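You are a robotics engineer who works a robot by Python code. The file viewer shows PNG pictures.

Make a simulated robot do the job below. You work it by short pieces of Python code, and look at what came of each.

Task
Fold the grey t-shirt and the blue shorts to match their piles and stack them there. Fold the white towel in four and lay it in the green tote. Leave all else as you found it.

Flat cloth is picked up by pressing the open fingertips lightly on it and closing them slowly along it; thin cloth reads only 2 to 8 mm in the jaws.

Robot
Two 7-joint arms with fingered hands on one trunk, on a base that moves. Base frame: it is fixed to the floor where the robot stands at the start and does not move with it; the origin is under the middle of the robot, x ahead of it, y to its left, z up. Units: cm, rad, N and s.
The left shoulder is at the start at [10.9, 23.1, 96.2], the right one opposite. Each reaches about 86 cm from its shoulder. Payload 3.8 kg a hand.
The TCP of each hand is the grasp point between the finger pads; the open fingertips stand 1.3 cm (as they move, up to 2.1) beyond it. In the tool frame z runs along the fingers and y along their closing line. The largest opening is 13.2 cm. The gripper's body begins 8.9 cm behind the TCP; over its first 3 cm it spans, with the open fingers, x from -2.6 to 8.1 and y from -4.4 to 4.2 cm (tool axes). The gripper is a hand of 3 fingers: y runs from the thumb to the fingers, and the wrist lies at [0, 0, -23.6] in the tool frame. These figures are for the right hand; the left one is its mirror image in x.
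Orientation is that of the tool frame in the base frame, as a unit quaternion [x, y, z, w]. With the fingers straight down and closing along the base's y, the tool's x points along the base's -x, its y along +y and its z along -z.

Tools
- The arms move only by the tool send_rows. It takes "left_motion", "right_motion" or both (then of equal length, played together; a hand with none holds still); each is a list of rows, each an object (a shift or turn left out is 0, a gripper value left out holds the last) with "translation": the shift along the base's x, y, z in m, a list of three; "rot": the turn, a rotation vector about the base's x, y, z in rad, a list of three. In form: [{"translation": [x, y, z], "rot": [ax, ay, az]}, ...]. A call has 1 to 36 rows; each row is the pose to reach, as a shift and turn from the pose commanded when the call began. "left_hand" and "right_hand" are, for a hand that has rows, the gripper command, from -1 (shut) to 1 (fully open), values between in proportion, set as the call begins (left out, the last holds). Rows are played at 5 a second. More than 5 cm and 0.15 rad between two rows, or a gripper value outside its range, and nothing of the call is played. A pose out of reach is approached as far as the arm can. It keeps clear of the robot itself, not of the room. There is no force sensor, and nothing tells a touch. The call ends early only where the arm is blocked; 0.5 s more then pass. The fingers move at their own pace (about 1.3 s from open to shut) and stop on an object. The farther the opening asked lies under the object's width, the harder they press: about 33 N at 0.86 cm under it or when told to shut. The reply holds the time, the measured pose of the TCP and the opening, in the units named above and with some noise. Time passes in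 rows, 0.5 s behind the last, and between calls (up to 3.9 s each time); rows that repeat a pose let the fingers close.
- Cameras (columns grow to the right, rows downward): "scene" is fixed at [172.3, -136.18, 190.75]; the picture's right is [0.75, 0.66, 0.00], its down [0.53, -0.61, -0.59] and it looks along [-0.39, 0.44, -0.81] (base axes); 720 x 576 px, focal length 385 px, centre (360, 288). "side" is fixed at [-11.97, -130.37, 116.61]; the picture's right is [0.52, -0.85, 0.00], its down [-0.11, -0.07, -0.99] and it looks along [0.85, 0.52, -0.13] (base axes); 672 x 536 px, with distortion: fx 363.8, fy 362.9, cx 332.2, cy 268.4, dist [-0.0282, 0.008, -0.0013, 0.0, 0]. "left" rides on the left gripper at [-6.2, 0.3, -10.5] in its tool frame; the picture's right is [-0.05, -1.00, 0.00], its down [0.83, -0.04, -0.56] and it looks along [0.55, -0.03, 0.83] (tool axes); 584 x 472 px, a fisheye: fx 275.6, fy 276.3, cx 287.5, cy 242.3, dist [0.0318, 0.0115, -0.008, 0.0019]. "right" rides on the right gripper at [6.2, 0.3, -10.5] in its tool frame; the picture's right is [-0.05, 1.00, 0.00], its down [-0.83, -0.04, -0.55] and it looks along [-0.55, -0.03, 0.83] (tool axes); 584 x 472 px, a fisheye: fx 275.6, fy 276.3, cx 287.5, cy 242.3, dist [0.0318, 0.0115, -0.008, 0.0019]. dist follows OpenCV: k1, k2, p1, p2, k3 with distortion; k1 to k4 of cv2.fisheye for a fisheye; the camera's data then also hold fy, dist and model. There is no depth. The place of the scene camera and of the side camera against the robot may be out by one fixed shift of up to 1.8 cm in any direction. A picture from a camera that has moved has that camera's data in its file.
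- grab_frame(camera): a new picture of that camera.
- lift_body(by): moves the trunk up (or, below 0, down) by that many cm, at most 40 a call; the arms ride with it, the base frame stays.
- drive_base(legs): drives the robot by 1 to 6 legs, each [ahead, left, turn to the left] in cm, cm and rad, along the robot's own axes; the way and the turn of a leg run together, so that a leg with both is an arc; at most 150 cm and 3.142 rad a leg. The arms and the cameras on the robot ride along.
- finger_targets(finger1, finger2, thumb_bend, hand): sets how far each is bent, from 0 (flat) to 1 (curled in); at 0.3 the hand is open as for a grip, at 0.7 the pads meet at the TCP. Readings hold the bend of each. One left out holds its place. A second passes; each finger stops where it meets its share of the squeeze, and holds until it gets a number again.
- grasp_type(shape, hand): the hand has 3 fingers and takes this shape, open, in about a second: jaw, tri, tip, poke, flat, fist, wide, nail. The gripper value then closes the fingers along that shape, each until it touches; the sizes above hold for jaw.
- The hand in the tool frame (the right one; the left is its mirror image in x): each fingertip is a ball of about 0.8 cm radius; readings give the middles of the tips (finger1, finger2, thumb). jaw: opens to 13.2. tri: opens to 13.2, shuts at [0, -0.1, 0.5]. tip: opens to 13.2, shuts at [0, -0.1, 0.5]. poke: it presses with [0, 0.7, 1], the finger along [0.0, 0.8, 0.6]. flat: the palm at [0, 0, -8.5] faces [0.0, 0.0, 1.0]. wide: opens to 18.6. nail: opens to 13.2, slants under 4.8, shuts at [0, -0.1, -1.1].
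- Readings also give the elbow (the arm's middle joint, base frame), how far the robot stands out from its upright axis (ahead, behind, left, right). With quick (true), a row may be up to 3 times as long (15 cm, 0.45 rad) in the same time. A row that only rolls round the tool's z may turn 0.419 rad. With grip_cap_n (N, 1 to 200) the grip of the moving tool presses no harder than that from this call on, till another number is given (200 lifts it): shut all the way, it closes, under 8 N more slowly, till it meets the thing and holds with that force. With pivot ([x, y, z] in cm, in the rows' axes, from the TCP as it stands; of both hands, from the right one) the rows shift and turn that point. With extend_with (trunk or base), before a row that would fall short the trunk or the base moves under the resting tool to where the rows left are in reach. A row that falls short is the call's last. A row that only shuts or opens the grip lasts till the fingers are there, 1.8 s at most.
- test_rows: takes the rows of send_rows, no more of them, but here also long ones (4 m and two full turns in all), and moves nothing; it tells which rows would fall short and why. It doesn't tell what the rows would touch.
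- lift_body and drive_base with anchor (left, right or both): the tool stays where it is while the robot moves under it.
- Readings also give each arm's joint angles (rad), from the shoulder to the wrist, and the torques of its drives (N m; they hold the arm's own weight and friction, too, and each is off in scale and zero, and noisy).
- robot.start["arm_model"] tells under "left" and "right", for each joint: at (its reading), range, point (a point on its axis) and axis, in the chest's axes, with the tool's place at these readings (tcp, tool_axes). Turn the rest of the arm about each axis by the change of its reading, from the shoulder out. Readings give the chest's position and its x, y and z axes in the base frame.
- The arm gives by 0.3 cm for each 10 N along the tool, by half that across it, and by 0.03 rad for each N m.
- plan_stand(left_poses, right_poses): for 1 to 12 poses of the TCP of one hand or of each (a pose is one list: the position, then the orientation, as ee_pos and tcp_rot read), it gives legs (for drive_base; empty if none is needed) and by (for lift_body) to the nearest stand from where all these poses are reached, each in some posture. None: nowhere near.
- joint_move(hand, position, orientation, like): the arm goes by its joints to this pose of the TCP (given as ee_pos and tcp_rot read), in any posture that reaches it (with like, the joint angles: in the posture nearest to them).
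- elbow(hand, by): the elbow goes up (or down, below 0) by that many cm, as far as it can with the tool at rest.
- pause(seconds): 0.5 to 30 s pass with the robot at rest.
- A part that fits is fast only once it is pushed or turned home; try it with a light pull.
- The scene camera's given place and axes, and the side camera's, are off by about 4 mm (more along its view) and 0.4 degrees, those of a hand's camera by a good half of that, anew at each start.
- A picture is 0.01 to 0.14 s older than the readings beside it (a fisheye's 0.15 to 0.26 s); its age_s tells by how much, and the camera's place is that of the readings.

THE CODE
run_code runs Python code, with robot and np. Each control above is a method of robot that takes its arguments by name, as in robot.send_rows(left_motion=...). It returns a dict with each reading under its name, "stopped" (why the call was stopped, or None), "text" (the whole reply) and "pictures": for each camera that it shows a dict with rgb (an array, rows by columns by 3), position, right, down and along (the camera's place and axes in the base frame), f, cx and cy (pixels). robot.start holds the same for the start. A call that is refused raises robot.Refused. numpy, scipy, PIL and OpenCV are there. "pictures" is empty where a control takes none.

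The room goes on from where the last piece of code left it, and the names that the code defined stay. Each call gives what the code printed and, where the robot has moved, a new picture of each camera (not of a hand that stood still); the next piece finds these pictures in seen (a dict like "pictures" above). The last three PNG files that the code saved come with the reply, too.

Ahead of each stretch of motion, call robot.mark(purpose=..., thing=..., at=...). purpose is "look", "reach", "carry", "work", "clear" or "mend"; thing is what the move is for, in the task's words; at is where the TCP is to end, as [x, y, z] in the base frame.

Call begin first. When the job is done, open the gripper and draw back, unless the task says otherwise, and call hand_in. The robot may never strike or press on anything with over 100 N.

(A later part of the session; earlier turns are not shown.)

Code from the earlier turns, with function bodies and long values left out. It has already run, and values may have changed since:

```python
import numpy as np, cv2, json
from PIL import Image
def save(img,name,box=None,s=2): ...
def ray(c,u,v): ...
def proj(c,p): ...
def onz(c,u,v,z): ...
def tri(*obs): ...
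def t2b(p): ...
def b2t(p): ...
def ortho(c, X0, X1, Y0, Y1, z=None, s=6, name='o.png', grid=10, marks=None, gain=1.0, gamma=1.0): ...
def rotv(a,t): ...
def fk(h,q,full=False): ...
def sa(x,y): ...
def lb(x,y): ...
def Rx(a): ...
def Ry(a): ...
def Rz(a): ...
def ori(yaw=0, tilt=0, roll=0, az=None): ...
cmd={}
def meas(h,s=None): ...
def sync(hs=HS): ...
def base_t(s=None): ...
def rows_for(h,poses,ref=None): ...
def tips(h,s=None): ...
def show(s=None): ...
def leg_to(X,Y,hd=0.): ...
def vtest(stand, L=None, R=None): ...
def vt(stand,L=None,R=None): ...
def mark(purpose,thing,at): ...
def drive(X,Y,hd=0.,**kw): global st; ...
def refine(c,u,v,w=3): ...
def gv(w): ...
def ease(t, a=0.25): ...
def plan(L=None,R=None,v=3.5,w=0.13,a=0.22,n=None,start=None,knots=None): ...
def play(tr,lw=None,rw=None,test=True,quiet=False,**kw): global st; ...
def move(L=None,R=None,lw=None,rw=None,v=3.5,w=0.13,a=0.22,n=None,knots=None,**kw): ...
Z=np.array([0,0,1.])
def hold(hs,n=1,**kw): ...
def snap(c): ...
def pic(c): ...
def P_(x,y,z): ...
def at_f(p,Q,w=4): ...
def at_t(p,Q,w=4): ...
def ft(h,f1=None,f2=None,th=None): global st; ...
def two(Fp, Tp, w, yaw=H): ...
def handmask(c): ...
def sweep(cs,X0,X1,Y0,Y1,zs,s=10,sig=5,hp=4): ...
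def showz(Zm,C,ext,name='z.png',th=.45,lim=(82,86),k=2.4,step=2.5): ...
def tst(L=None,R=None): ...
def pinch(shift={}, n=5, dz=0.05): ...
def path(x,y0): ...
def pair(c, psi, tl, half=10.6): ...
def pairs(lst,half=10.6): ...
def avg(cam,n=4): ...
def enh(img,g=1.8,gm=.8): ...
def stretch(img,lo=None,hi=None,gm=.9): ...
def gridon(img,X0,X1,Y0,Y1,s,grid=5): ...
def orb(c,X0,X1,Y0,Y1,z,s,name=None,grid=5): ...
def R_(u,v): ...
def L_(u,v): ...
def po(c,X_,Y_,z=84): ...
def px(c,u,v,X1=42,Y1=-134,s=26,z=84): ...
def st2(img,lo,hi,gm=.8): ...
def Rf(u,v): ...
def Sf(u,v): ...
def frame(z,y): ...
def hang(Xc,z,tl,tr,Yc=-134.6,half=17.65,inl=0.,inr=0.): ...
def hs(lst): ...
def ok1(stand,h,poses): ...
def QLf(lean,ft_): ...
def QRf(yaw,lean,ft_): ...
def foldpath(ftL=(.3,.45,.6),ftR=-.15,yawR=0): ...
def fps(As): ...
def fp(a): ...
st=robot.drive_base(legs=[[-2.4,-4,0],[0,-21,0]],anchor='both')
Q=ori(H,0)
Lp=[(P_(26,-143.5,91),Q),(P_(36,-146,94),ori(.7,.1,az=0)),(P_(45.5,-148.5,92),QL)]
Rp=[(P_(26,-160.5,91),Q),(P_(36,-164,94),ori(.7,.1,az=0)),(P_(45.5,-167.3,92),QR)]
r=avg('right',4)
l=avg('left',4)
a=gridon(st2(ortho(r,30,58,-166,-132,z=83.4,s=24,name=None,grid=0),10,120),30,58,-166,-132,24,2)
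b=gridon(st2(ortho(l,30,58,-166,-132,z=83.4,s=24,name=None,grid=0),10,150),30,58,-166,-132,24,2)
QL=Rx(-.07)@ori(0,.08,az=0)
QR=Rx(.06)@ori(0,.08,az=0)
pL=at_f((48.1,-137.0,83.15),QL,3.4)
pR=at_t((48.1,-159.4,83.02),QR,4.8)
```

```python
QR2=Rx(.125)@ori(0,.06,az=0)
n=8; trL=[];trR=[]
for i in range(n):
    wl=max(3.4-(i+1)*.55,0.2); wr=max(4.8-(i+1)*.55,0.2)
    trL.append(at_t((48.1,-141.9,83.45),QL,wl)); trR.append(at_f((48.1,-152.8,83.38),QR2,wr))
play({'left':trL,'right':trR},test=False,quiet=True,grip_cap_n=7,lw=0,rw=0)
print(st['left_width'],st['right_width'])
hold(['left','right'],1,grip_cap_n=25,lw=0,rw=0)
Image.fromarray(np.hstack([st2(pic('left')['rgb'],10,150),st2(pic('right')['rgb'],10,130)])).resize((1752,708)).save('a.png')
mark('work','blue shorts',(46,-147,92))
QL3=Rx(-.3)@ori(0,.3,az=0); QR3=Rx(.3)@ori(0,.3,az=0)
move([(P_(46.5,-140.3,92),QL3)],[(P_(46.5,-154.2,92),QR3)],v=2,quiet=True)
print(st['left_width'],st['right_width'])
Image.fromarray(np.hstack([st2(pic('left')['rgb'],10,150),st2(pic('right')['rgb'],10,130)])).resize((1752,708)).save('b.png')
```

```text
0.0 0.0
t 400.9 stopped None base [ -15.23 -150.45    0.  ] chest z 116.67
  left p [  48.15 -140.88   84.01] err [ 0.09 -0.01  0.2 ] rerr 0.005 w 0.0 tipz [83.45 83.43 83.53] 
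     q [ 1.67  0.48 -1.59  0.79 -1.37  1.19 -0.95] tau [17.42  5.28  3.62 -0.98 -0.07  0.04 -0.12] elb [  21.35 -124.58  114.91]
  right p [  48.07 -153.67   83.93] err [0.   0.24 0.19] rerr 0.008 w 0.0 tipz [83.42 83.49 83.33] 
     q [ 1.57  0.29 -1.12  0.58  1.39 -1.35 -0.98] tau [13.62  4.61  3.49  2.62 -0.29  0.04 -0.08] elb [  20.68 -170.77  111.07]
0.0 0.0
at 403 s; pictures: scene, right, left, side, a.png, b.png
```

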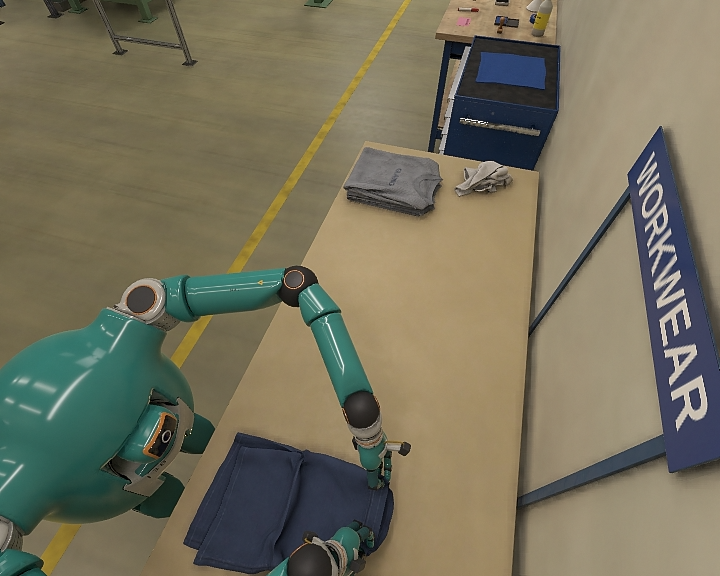

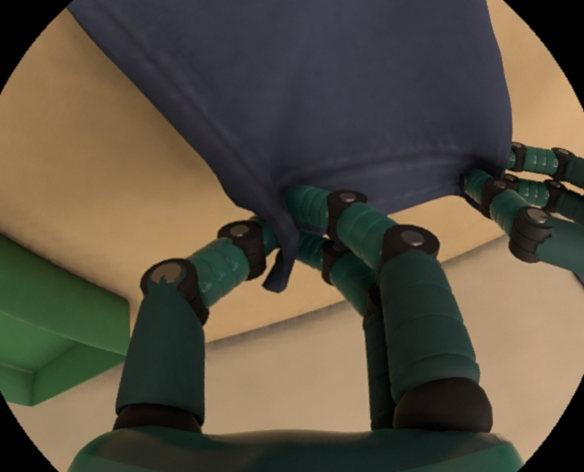

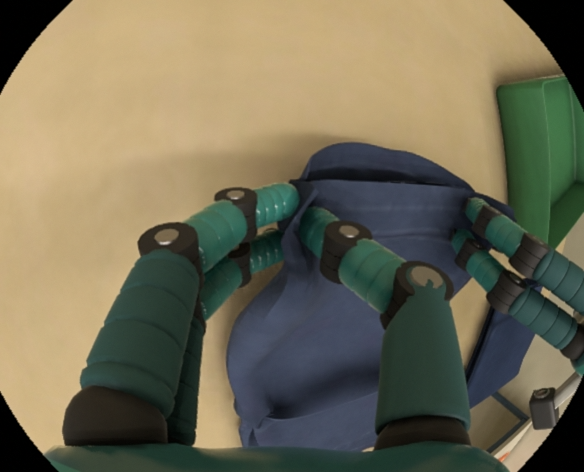

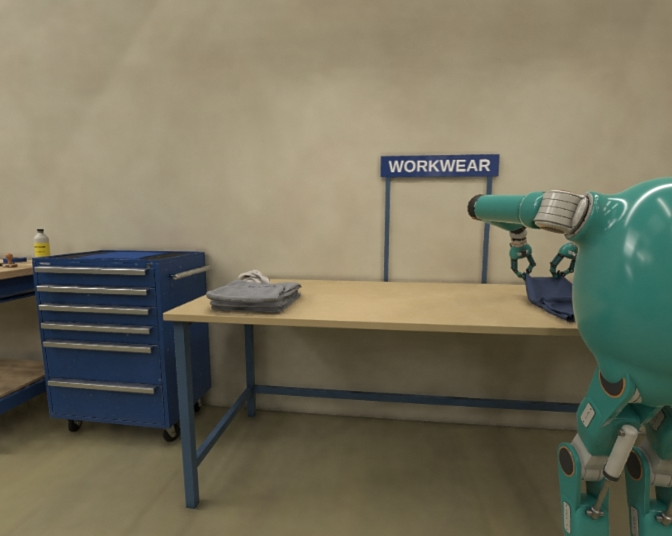

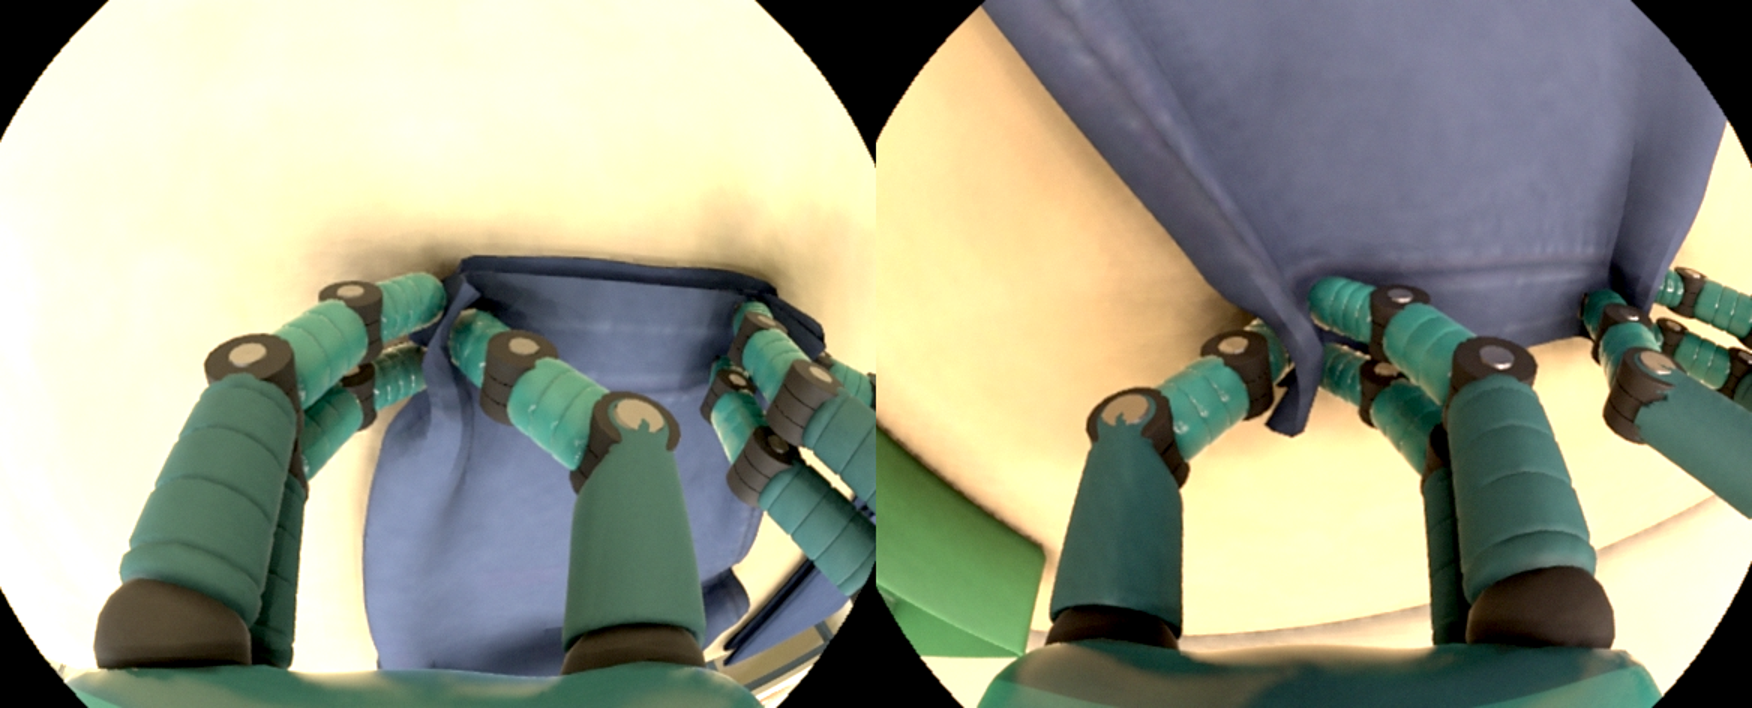

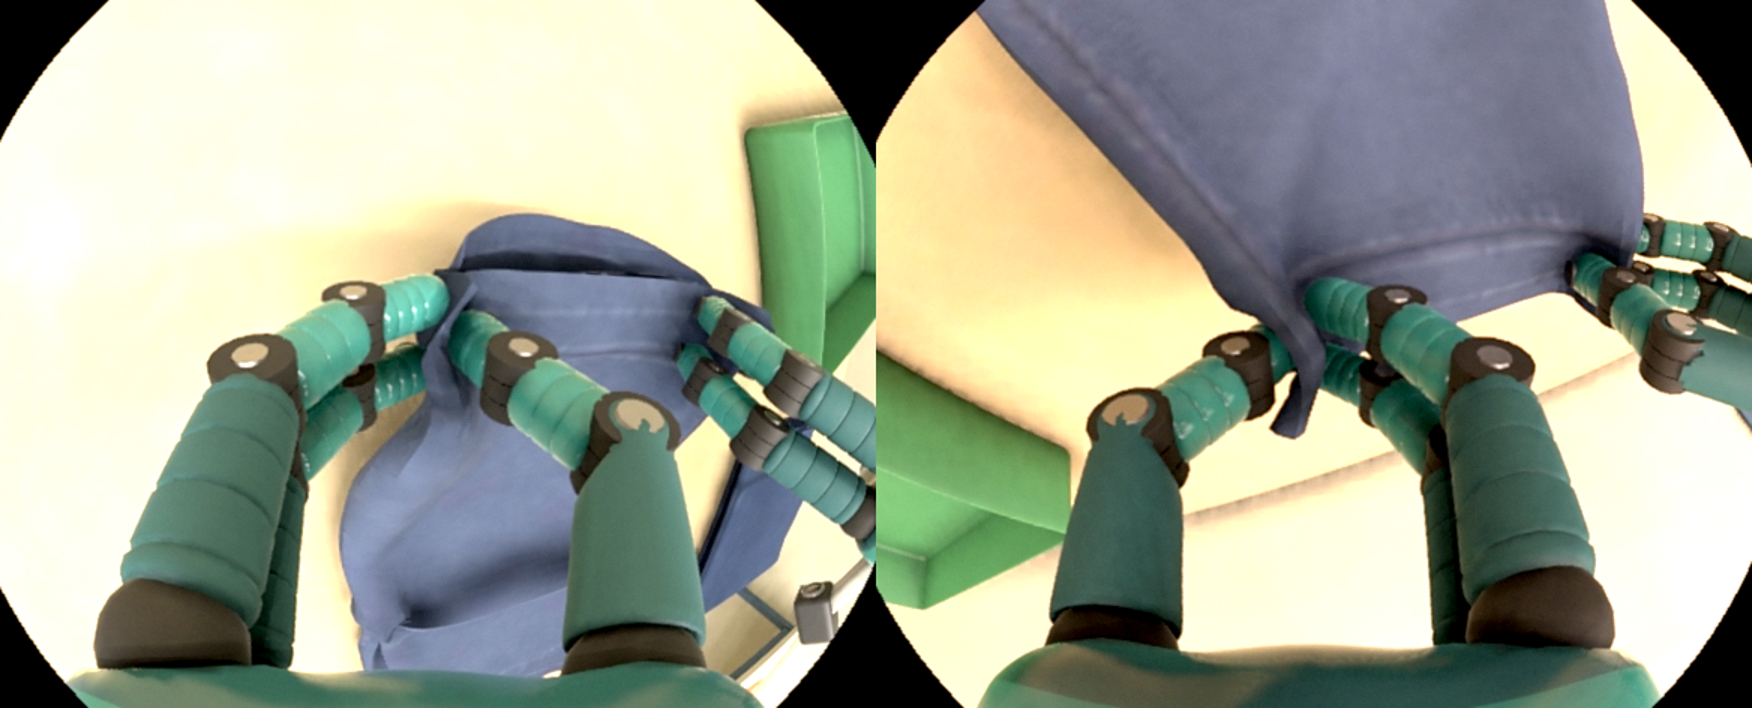

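```python
l=avg('left',6); sc=avg('scene',8); sd=avg('side',8)
save(st2(l['rgb'],10,130),'a.png',(270,120,540,290),5)
save(st2(sc['rgb'],10,90),'b.png',(320,450,420,576),8)
save(st2(sd['rgb'],10,110),'c.png',(505,255,595,335),10)
```

```text
at 403 s; pictures: a.png, b.png, c.png
```

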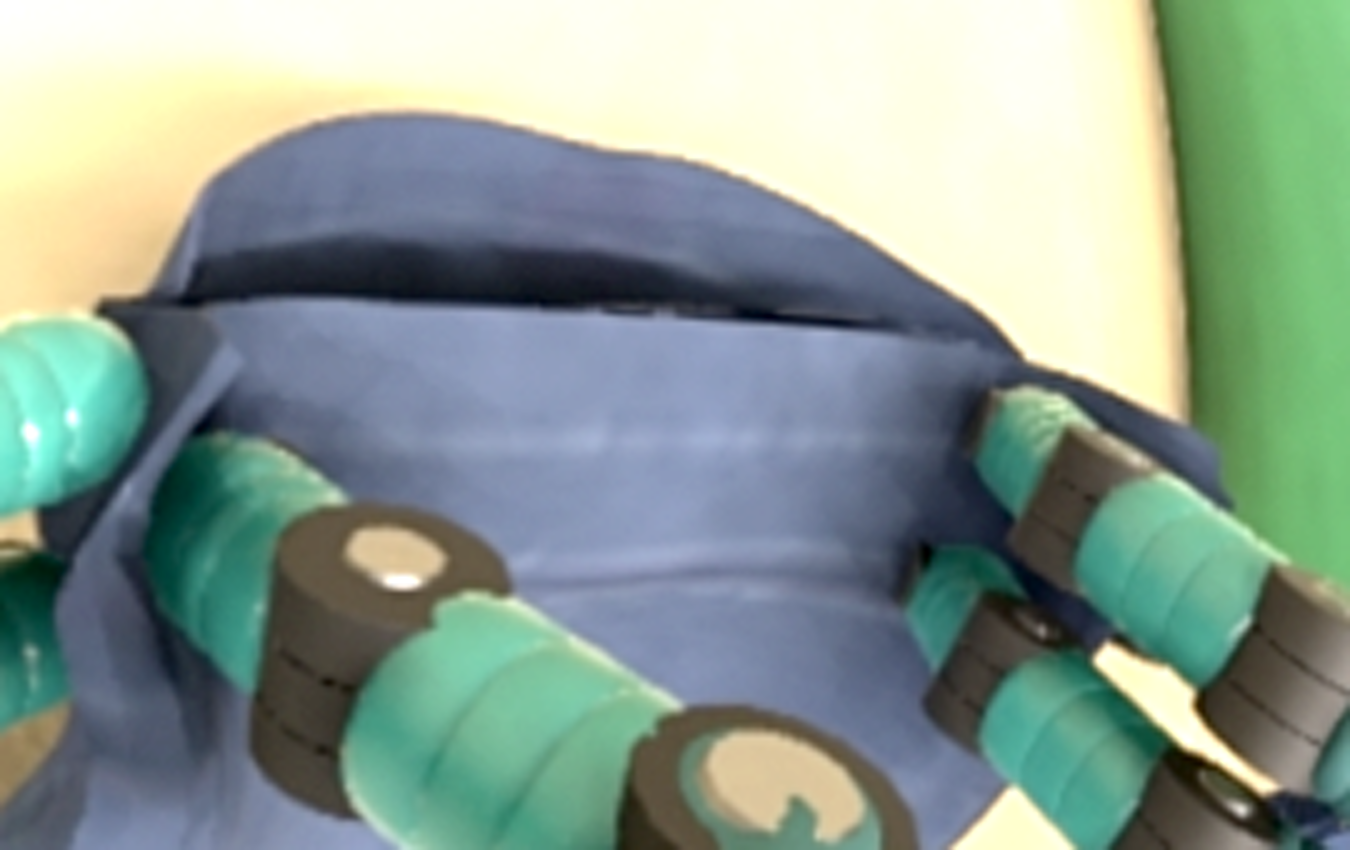

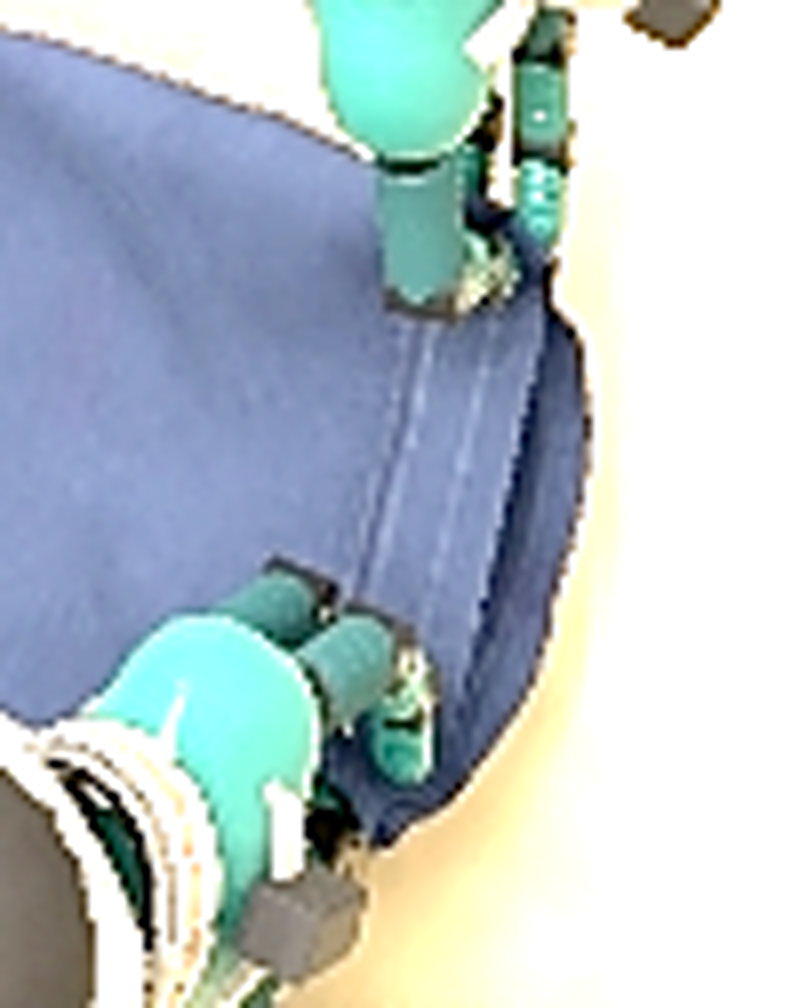

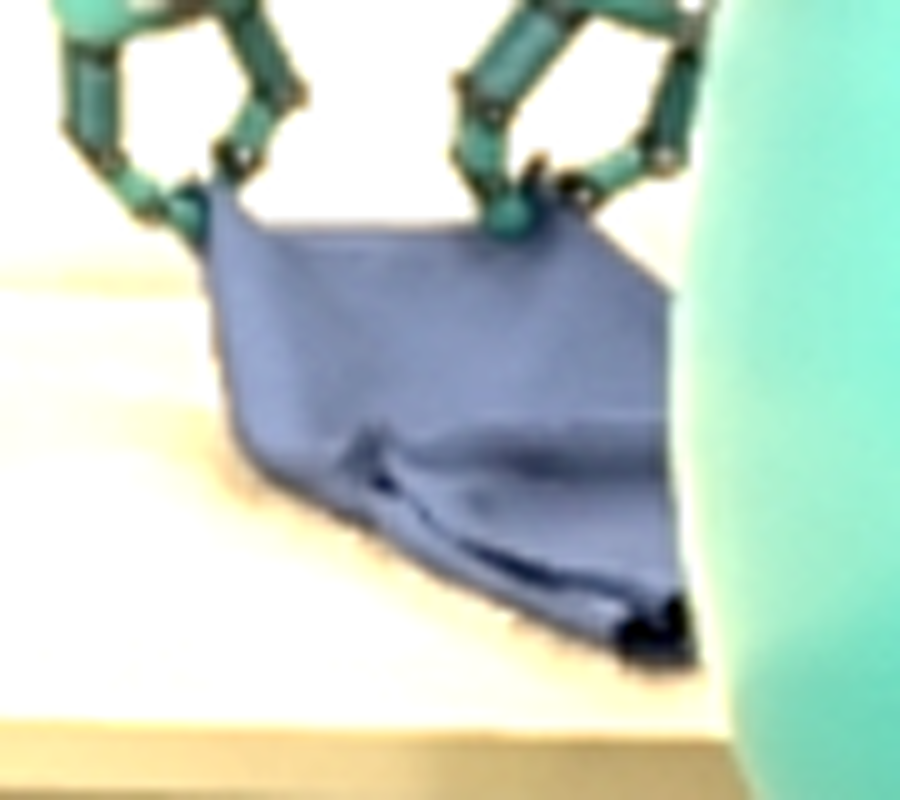

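```python
def wb(Xc,Yc,z,t,ln=.3,half=7.0):
    return (P_(Xc,Yc+half,z),Ry(-t)@Rx(-ln)@ori(0,0)),(P_(Xc,Yc-half,z),Ry(-t)@Rx(ln)@ori(0,0))
def wbs(lst):
    w=[wb(*a) for a in lst]; return dict(L=[x[0] for x in w],R=[x[1] for x in w])
print(np.round(wb(0,0,0,.5)[0][1][:,2],2), np.round(cmd['left'][1][:,2],2))
pp=wbs([(42,-147.3,103,.55),(36,-147.3,116,.85)])
print(tst(**pp))
mark('carry','blue shorts',(30,-147.3,132))
move(**pp,quiet=True)
Image.fromarray(np.hstack([st2(pic('left')['rgb'],10,150),st2(pic('right')['rgb'],10,130)])).resize((1752,708)).save('b.png')
save(st2(pic('scene')['rgb'],10,90),'a.png',(200,380,420,576),4)
```

```text
[ 0.46 -0.3  -0.84] [ 0.3  -0.28 -0.91]
every row is in reach
at 405 s; pictures: scene, right, left, side, b.png, a.png
```

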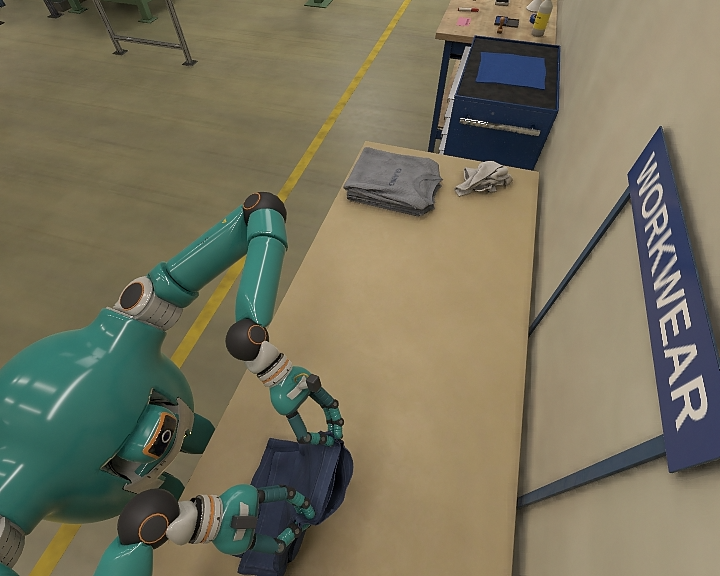

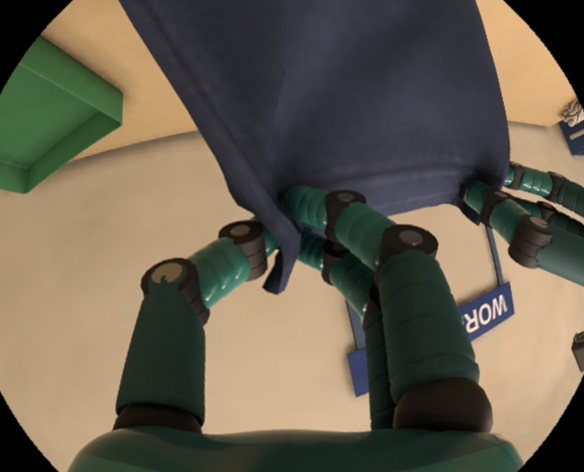

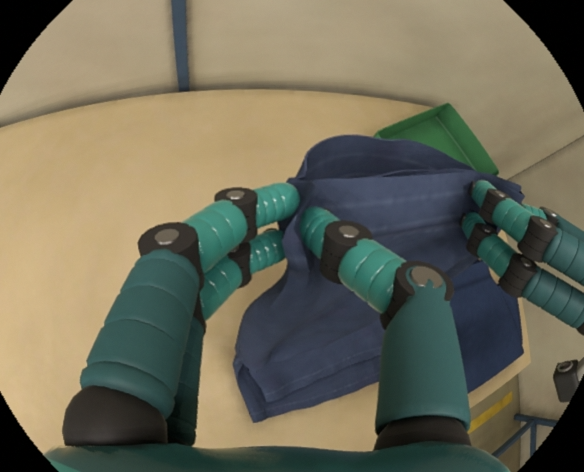

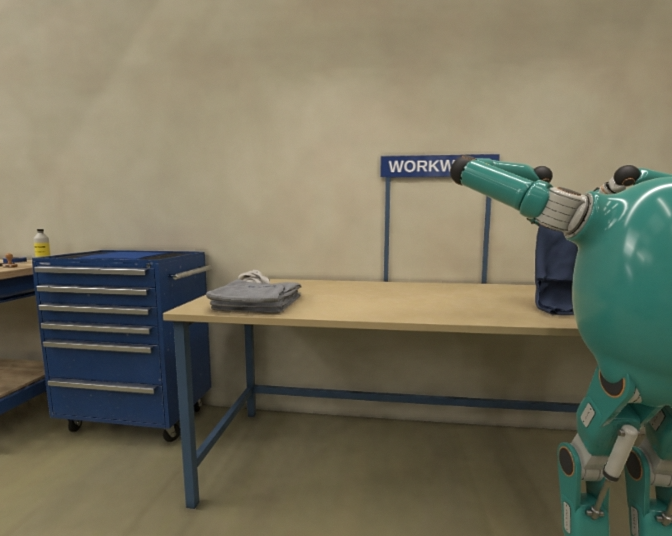

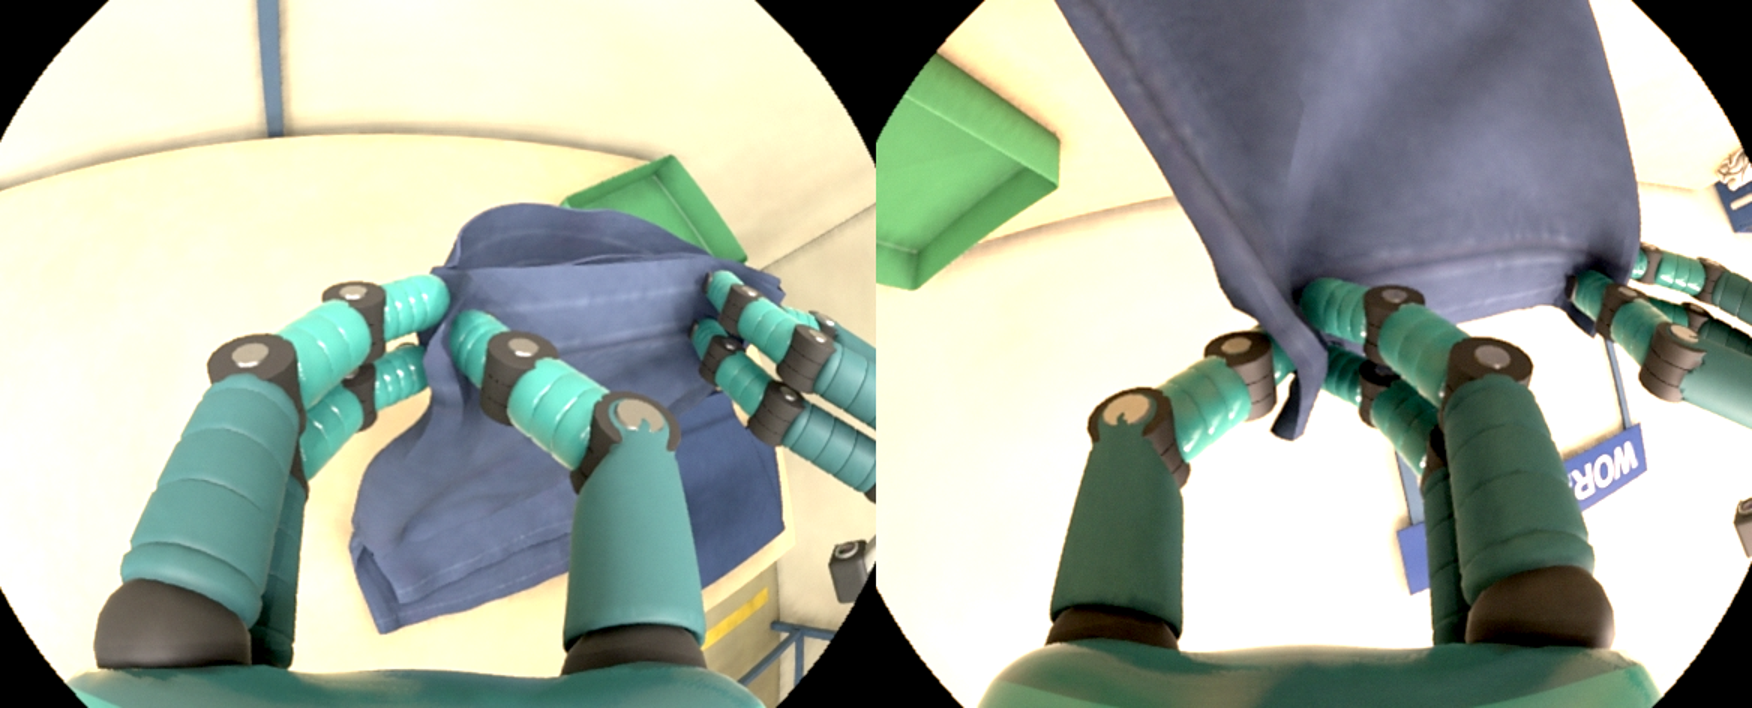

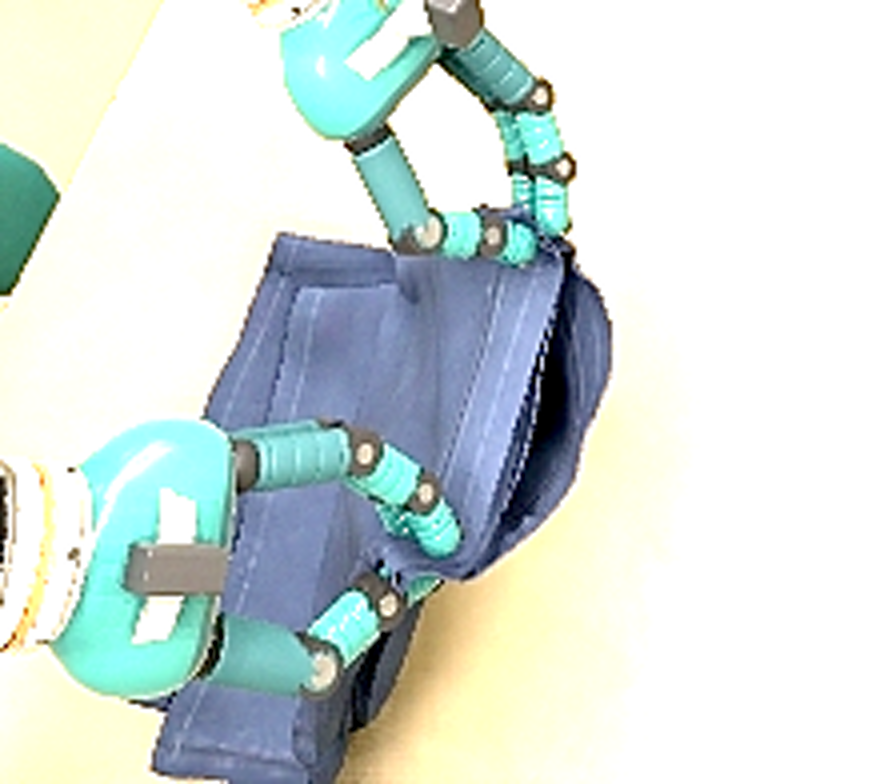

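```python
pp=wbs([(35,-147.3,125,1.0),(35,-147.3,134,1.15)])
print(tst(**pp))
move(**pp)
Image.fromarray(np.hstack([st2(pic('left')['rgb'],10,150),st2(pic('right')['rgb'],10,130)])).resize((1752,708)).save('b.png')
save(st2(avg('scene',4)['rgb'],10,90),'a.png',(200,380,420,576),4)
save(st2(avg('side',4)['rgb'],10,110),'c.png',(505,175,595,335),6)
```

```text
every row is in reach
t 407.2 stopped None base [ -15.23 -150.45    0.  ] chest z 116.76
  left p [  35.15 -140.11  133.99] err [ 0.15  0.19 -0.01] rerr 0.002 w 0.0 tipz [134.85 132.63 133.92] 
     q [ 2.33  1.35 -1.31  2.11 -1.86  1.14 -0.27] tau [10.45  1.08  5.65 -4.07 -0.99 -0.29 -0.1 ] elb [   5.87 -105.34  136.12]
  right p [  35.13 -154.15  134.1 ] err [0.13 0.15 0.1 ] rerr 0.003 w 0.0 tipz [132.86 135.08 133.84] 
     q [ 2.    1.   -0.83  2.03  1.09 -1.53 -0.29] tau [12.37  3.29  7.21 -1.37 -1.46  0.44 -0.02] elb [  14.97 -188.29  130.8 ]
at 409 s; pictures: scene, right, left, side, b.png, a.png, c.png
```

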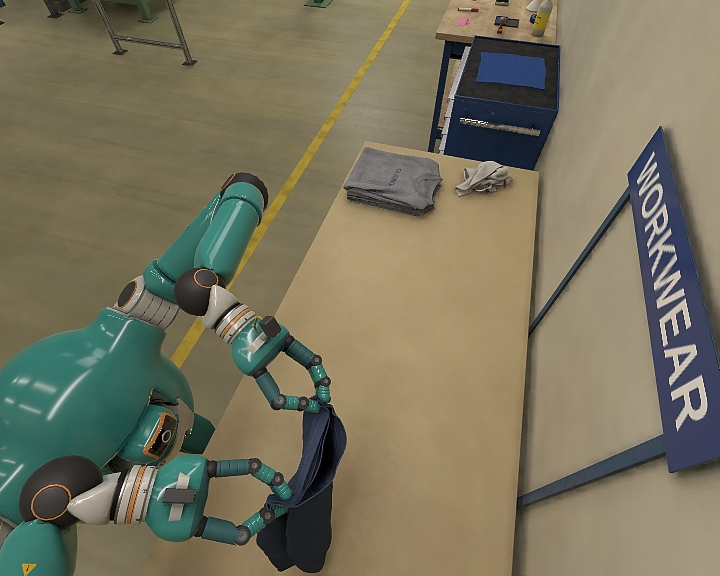

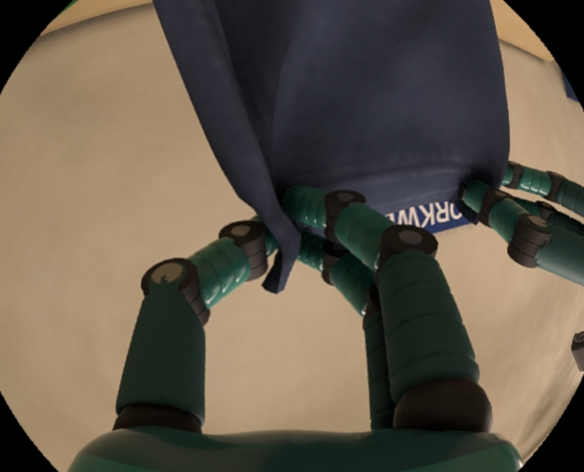

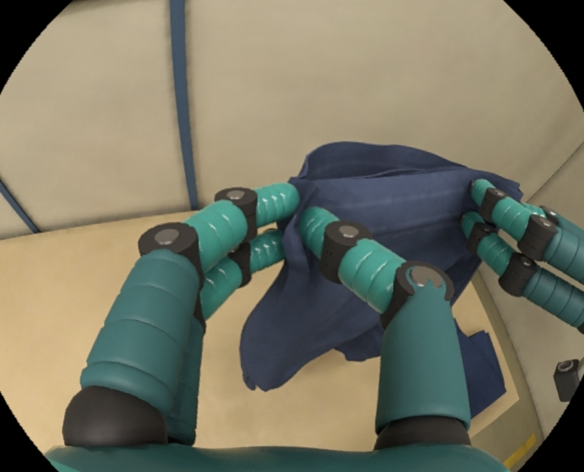

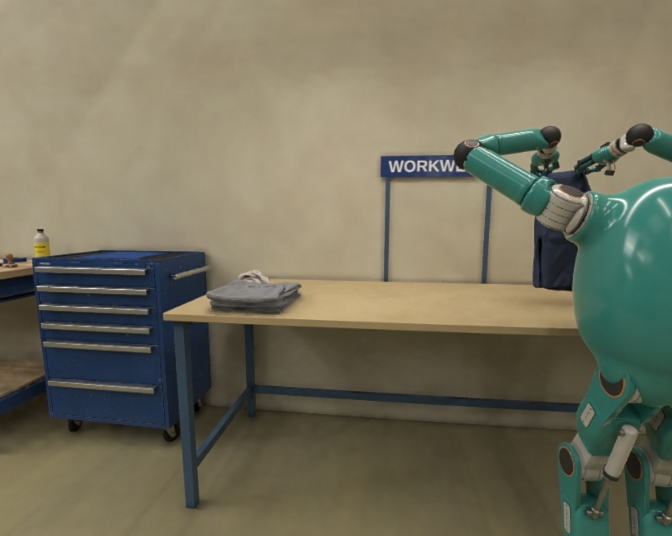

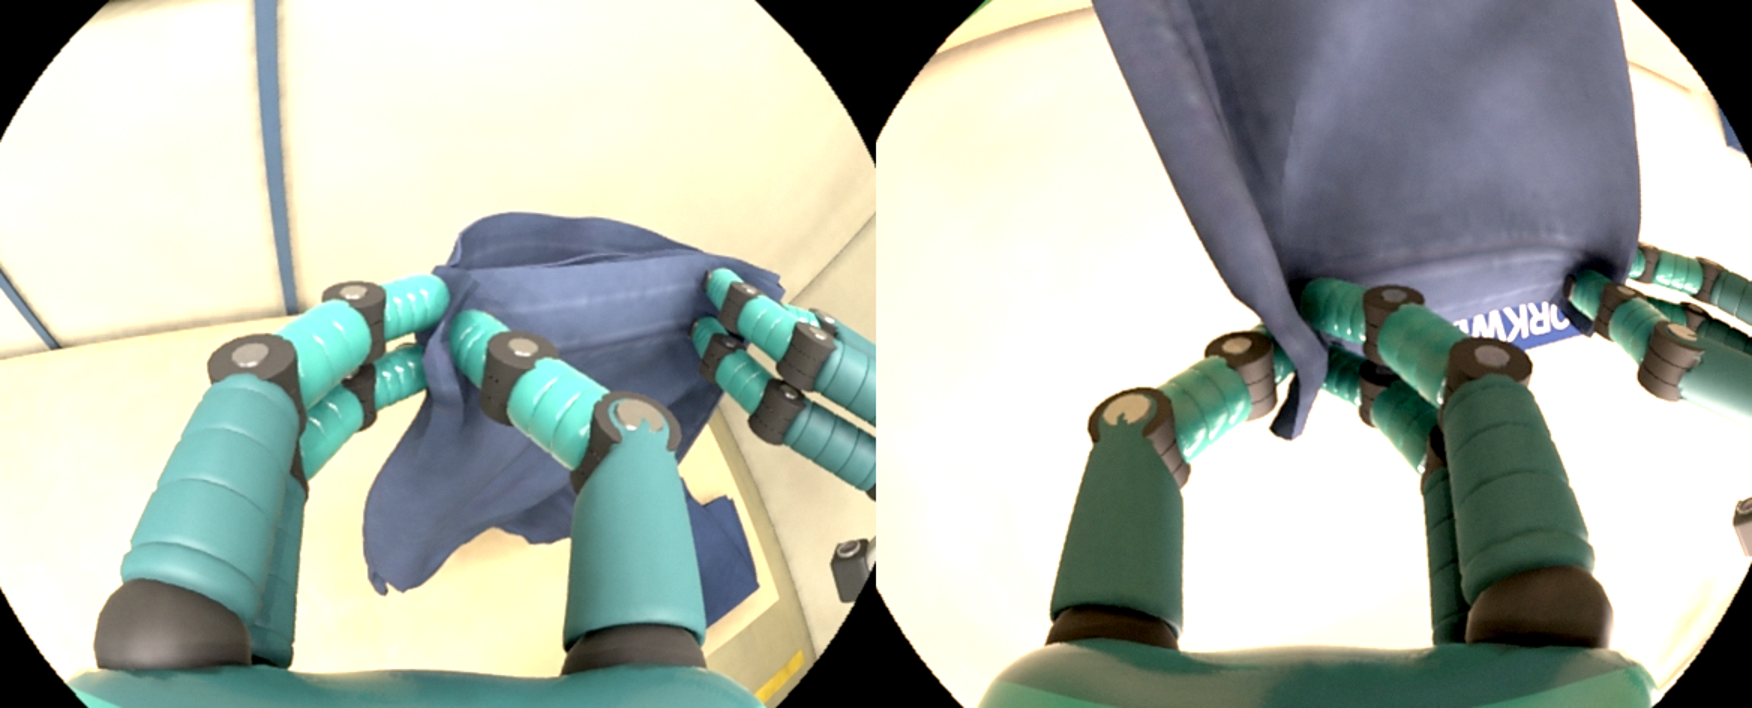

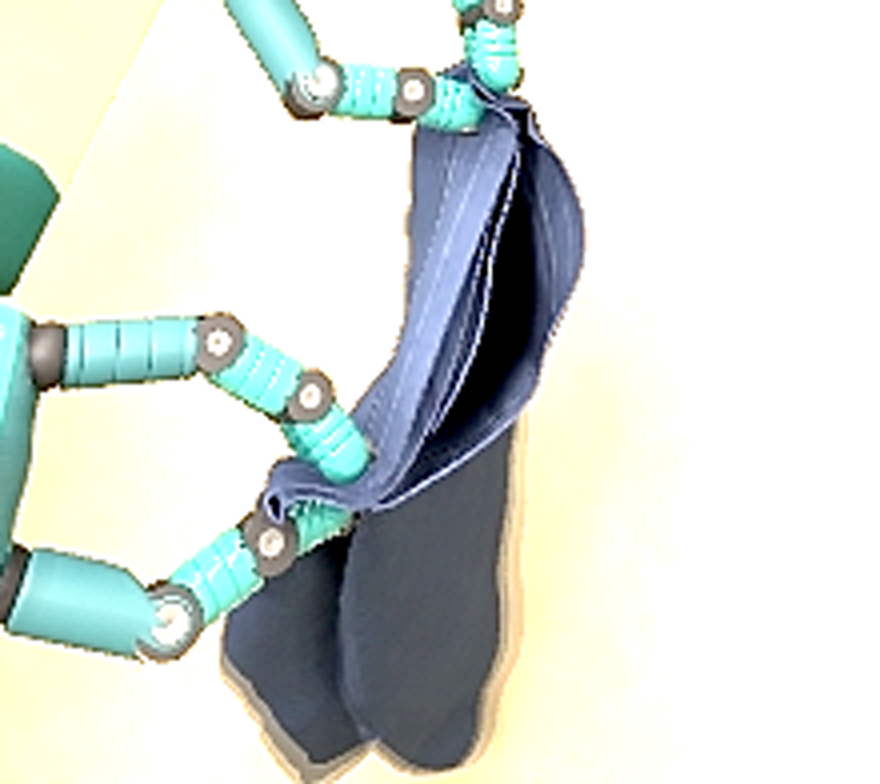

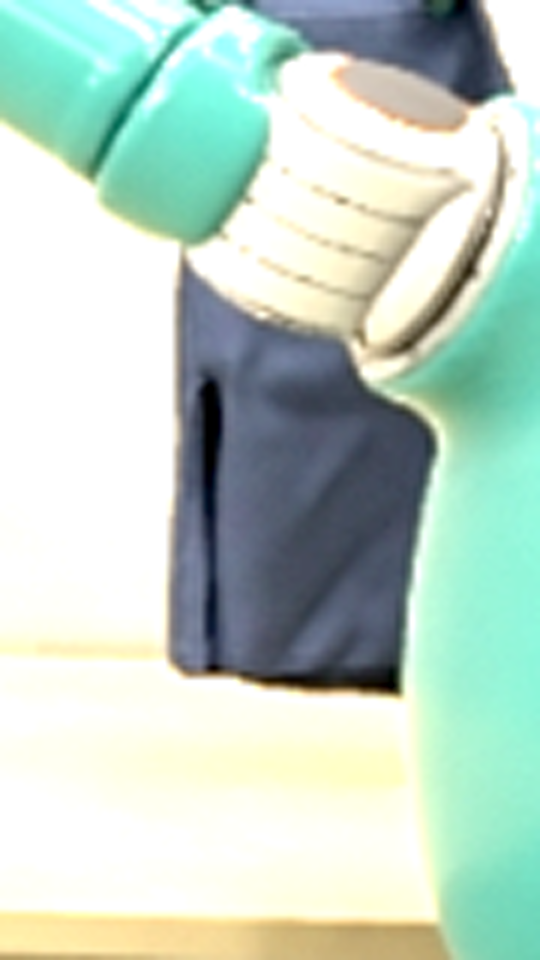

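```python
pp=wbs([(47,-144.5,133,1.2,.5),(56,-143,129,1.25,.65),(50,-143,123,1.2,.7),(38,-143,114.5,1.1,.7),(28,-143,108.5,.9,.6)])
print(tst(**pp))
mark('work','blue shorts',(3,-143,108.5))
move(**pp,v=3)
orb(avg('scene',3),20,78,-172,-122,83,14,'a.png')
```

```text
every row is in reach
t 414.9 stopped None base [ -15.24 -150.45    0.  ] chest z 116.75
  left p [  28.13 -135.8   108.46] err [ 0.13  0.2  -0.04] rerr 0.005 w 0.0 tipz [109.09 107.09 108.66] 
     q [ 1.02  1.62 -0.64  2.51 -2.07  0.68 -0.35] tau [ 8.4   7.93  5.92 -1.32 -0.5  -0.68 -0.06] elb [ -0.71 -95.63 120.83]
  right p [  27.97 -149.59  108.45] err [-0.03  0.41 -0.05] rerr 0.003 w 0.0 tipz [107.44 109.32 107.96] 
     q [ 1.34  0.92 -0.84  2.46  0.74 -1.3  -0.1 ] tau [11.44  5.32  7.37  1.45 -0.81  0.46 -0.13] elb [  15.69 -191.72  112.39]
at 415 s; pictures: scene, right, left, side, a.png
```

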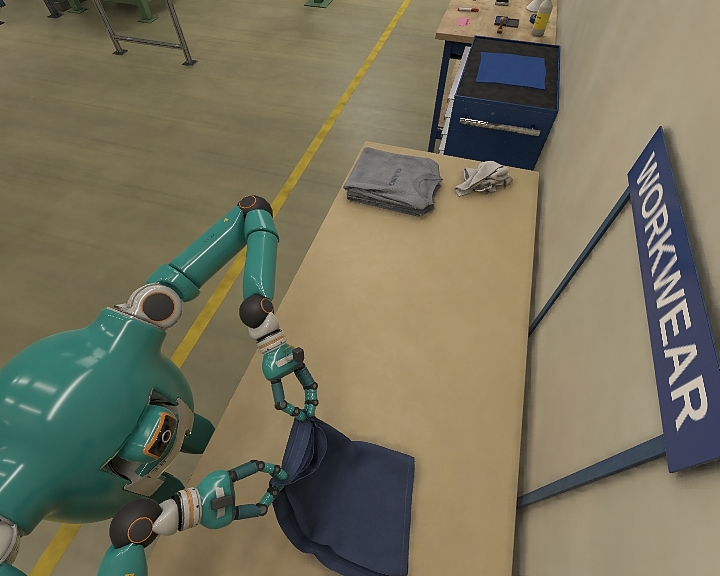

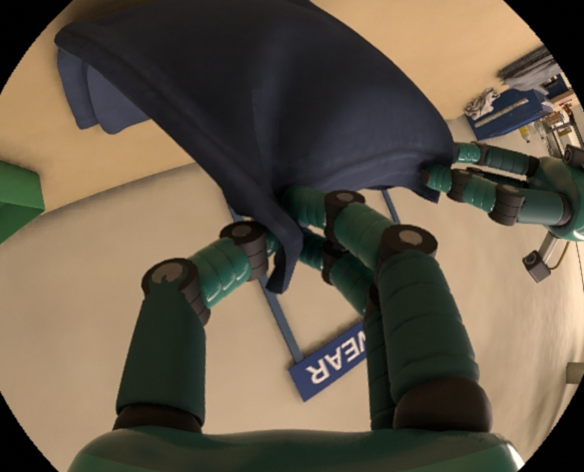

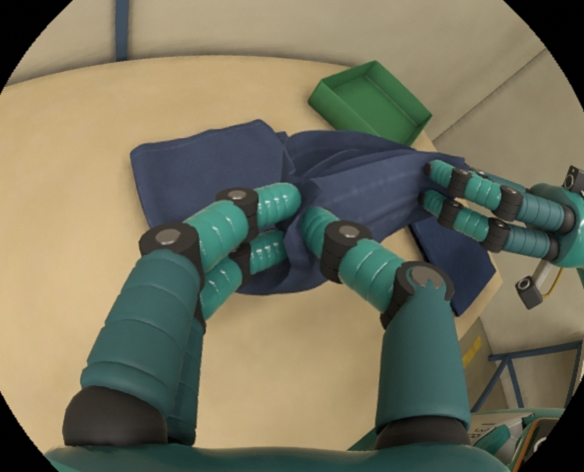

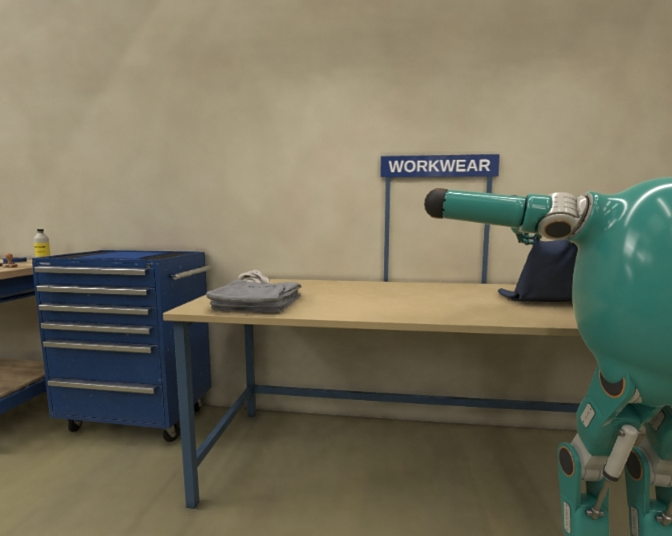

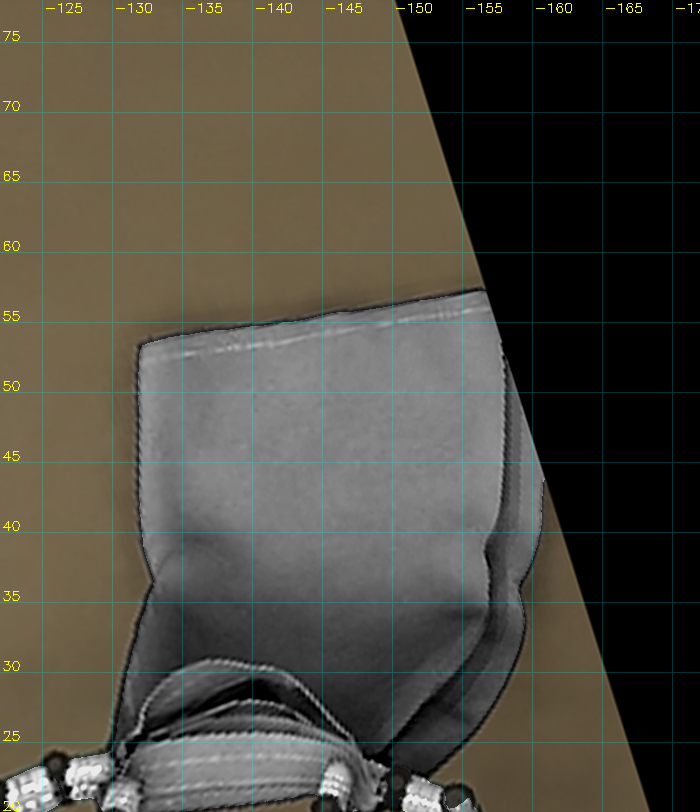

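```python
def wb(Xc,Yc,z,t,ln=.3,dz=0.,dx=0.,half=7.0):
    return (P_(Xc-dx/2,Yc+half,z-dz/2),Ry(-t)@Rx(-ln)@ori(0,0)),(P_(Xc+dx/2,Yc-half,z+dz/2),Ry(-t)@Rx(ln)@ori(0,0))
pp=wbs([(38,-144,117,1.1,.65,.4),(48,-146,127,1.2,.65,1.0),(51.5,-148,137.5,1.25,.6,1.4)])
print(tst(**pp))
mark('carry','blue shorts',(26.5,-189,137))
move(**pp,v=3,quiet=True)
st=robot.drive_base(legs=[[-20,-10,0],[-5,-31.5,0]]); sync(); show()
l=avg('left',1); save(st2(l['rgb'],10,150),'a.png',None,2)
```

```text
every row is in reach
t 424.1 stopped None base [ -40.52 -192.03   -0.  ] chest z 116.66
  left p [  26.72 -182.52  136.65] err [0. 0. 0.] rerr 0.000 w 0.0 tipz [137.62 135.27 136.74] 
     q [ 1.79  1.02 -0.76  1.44 -1.78  0.9  -1.09] tau [16.05  4.97  6.82 -0.56 -0.2  -0.91 -0.14] elb [  -9.02 -152.07  125.56]
  right p [  26.68 -196.52  138.13] err [0. 0. 0.] rerr 0.000 w 0.0 tipz [136.95 139.26 137.9 ] 
     q [ 1.84  0.89 -0.73  1.39  1.24 -0.96 -1.02] tau [15.62  5.14  7.83  1.07 -0.63  1.24  0.  ] elb [  -7.29 -228.41  126.59]
at 424 s; pictures: scene, right, left, side, a.png
```

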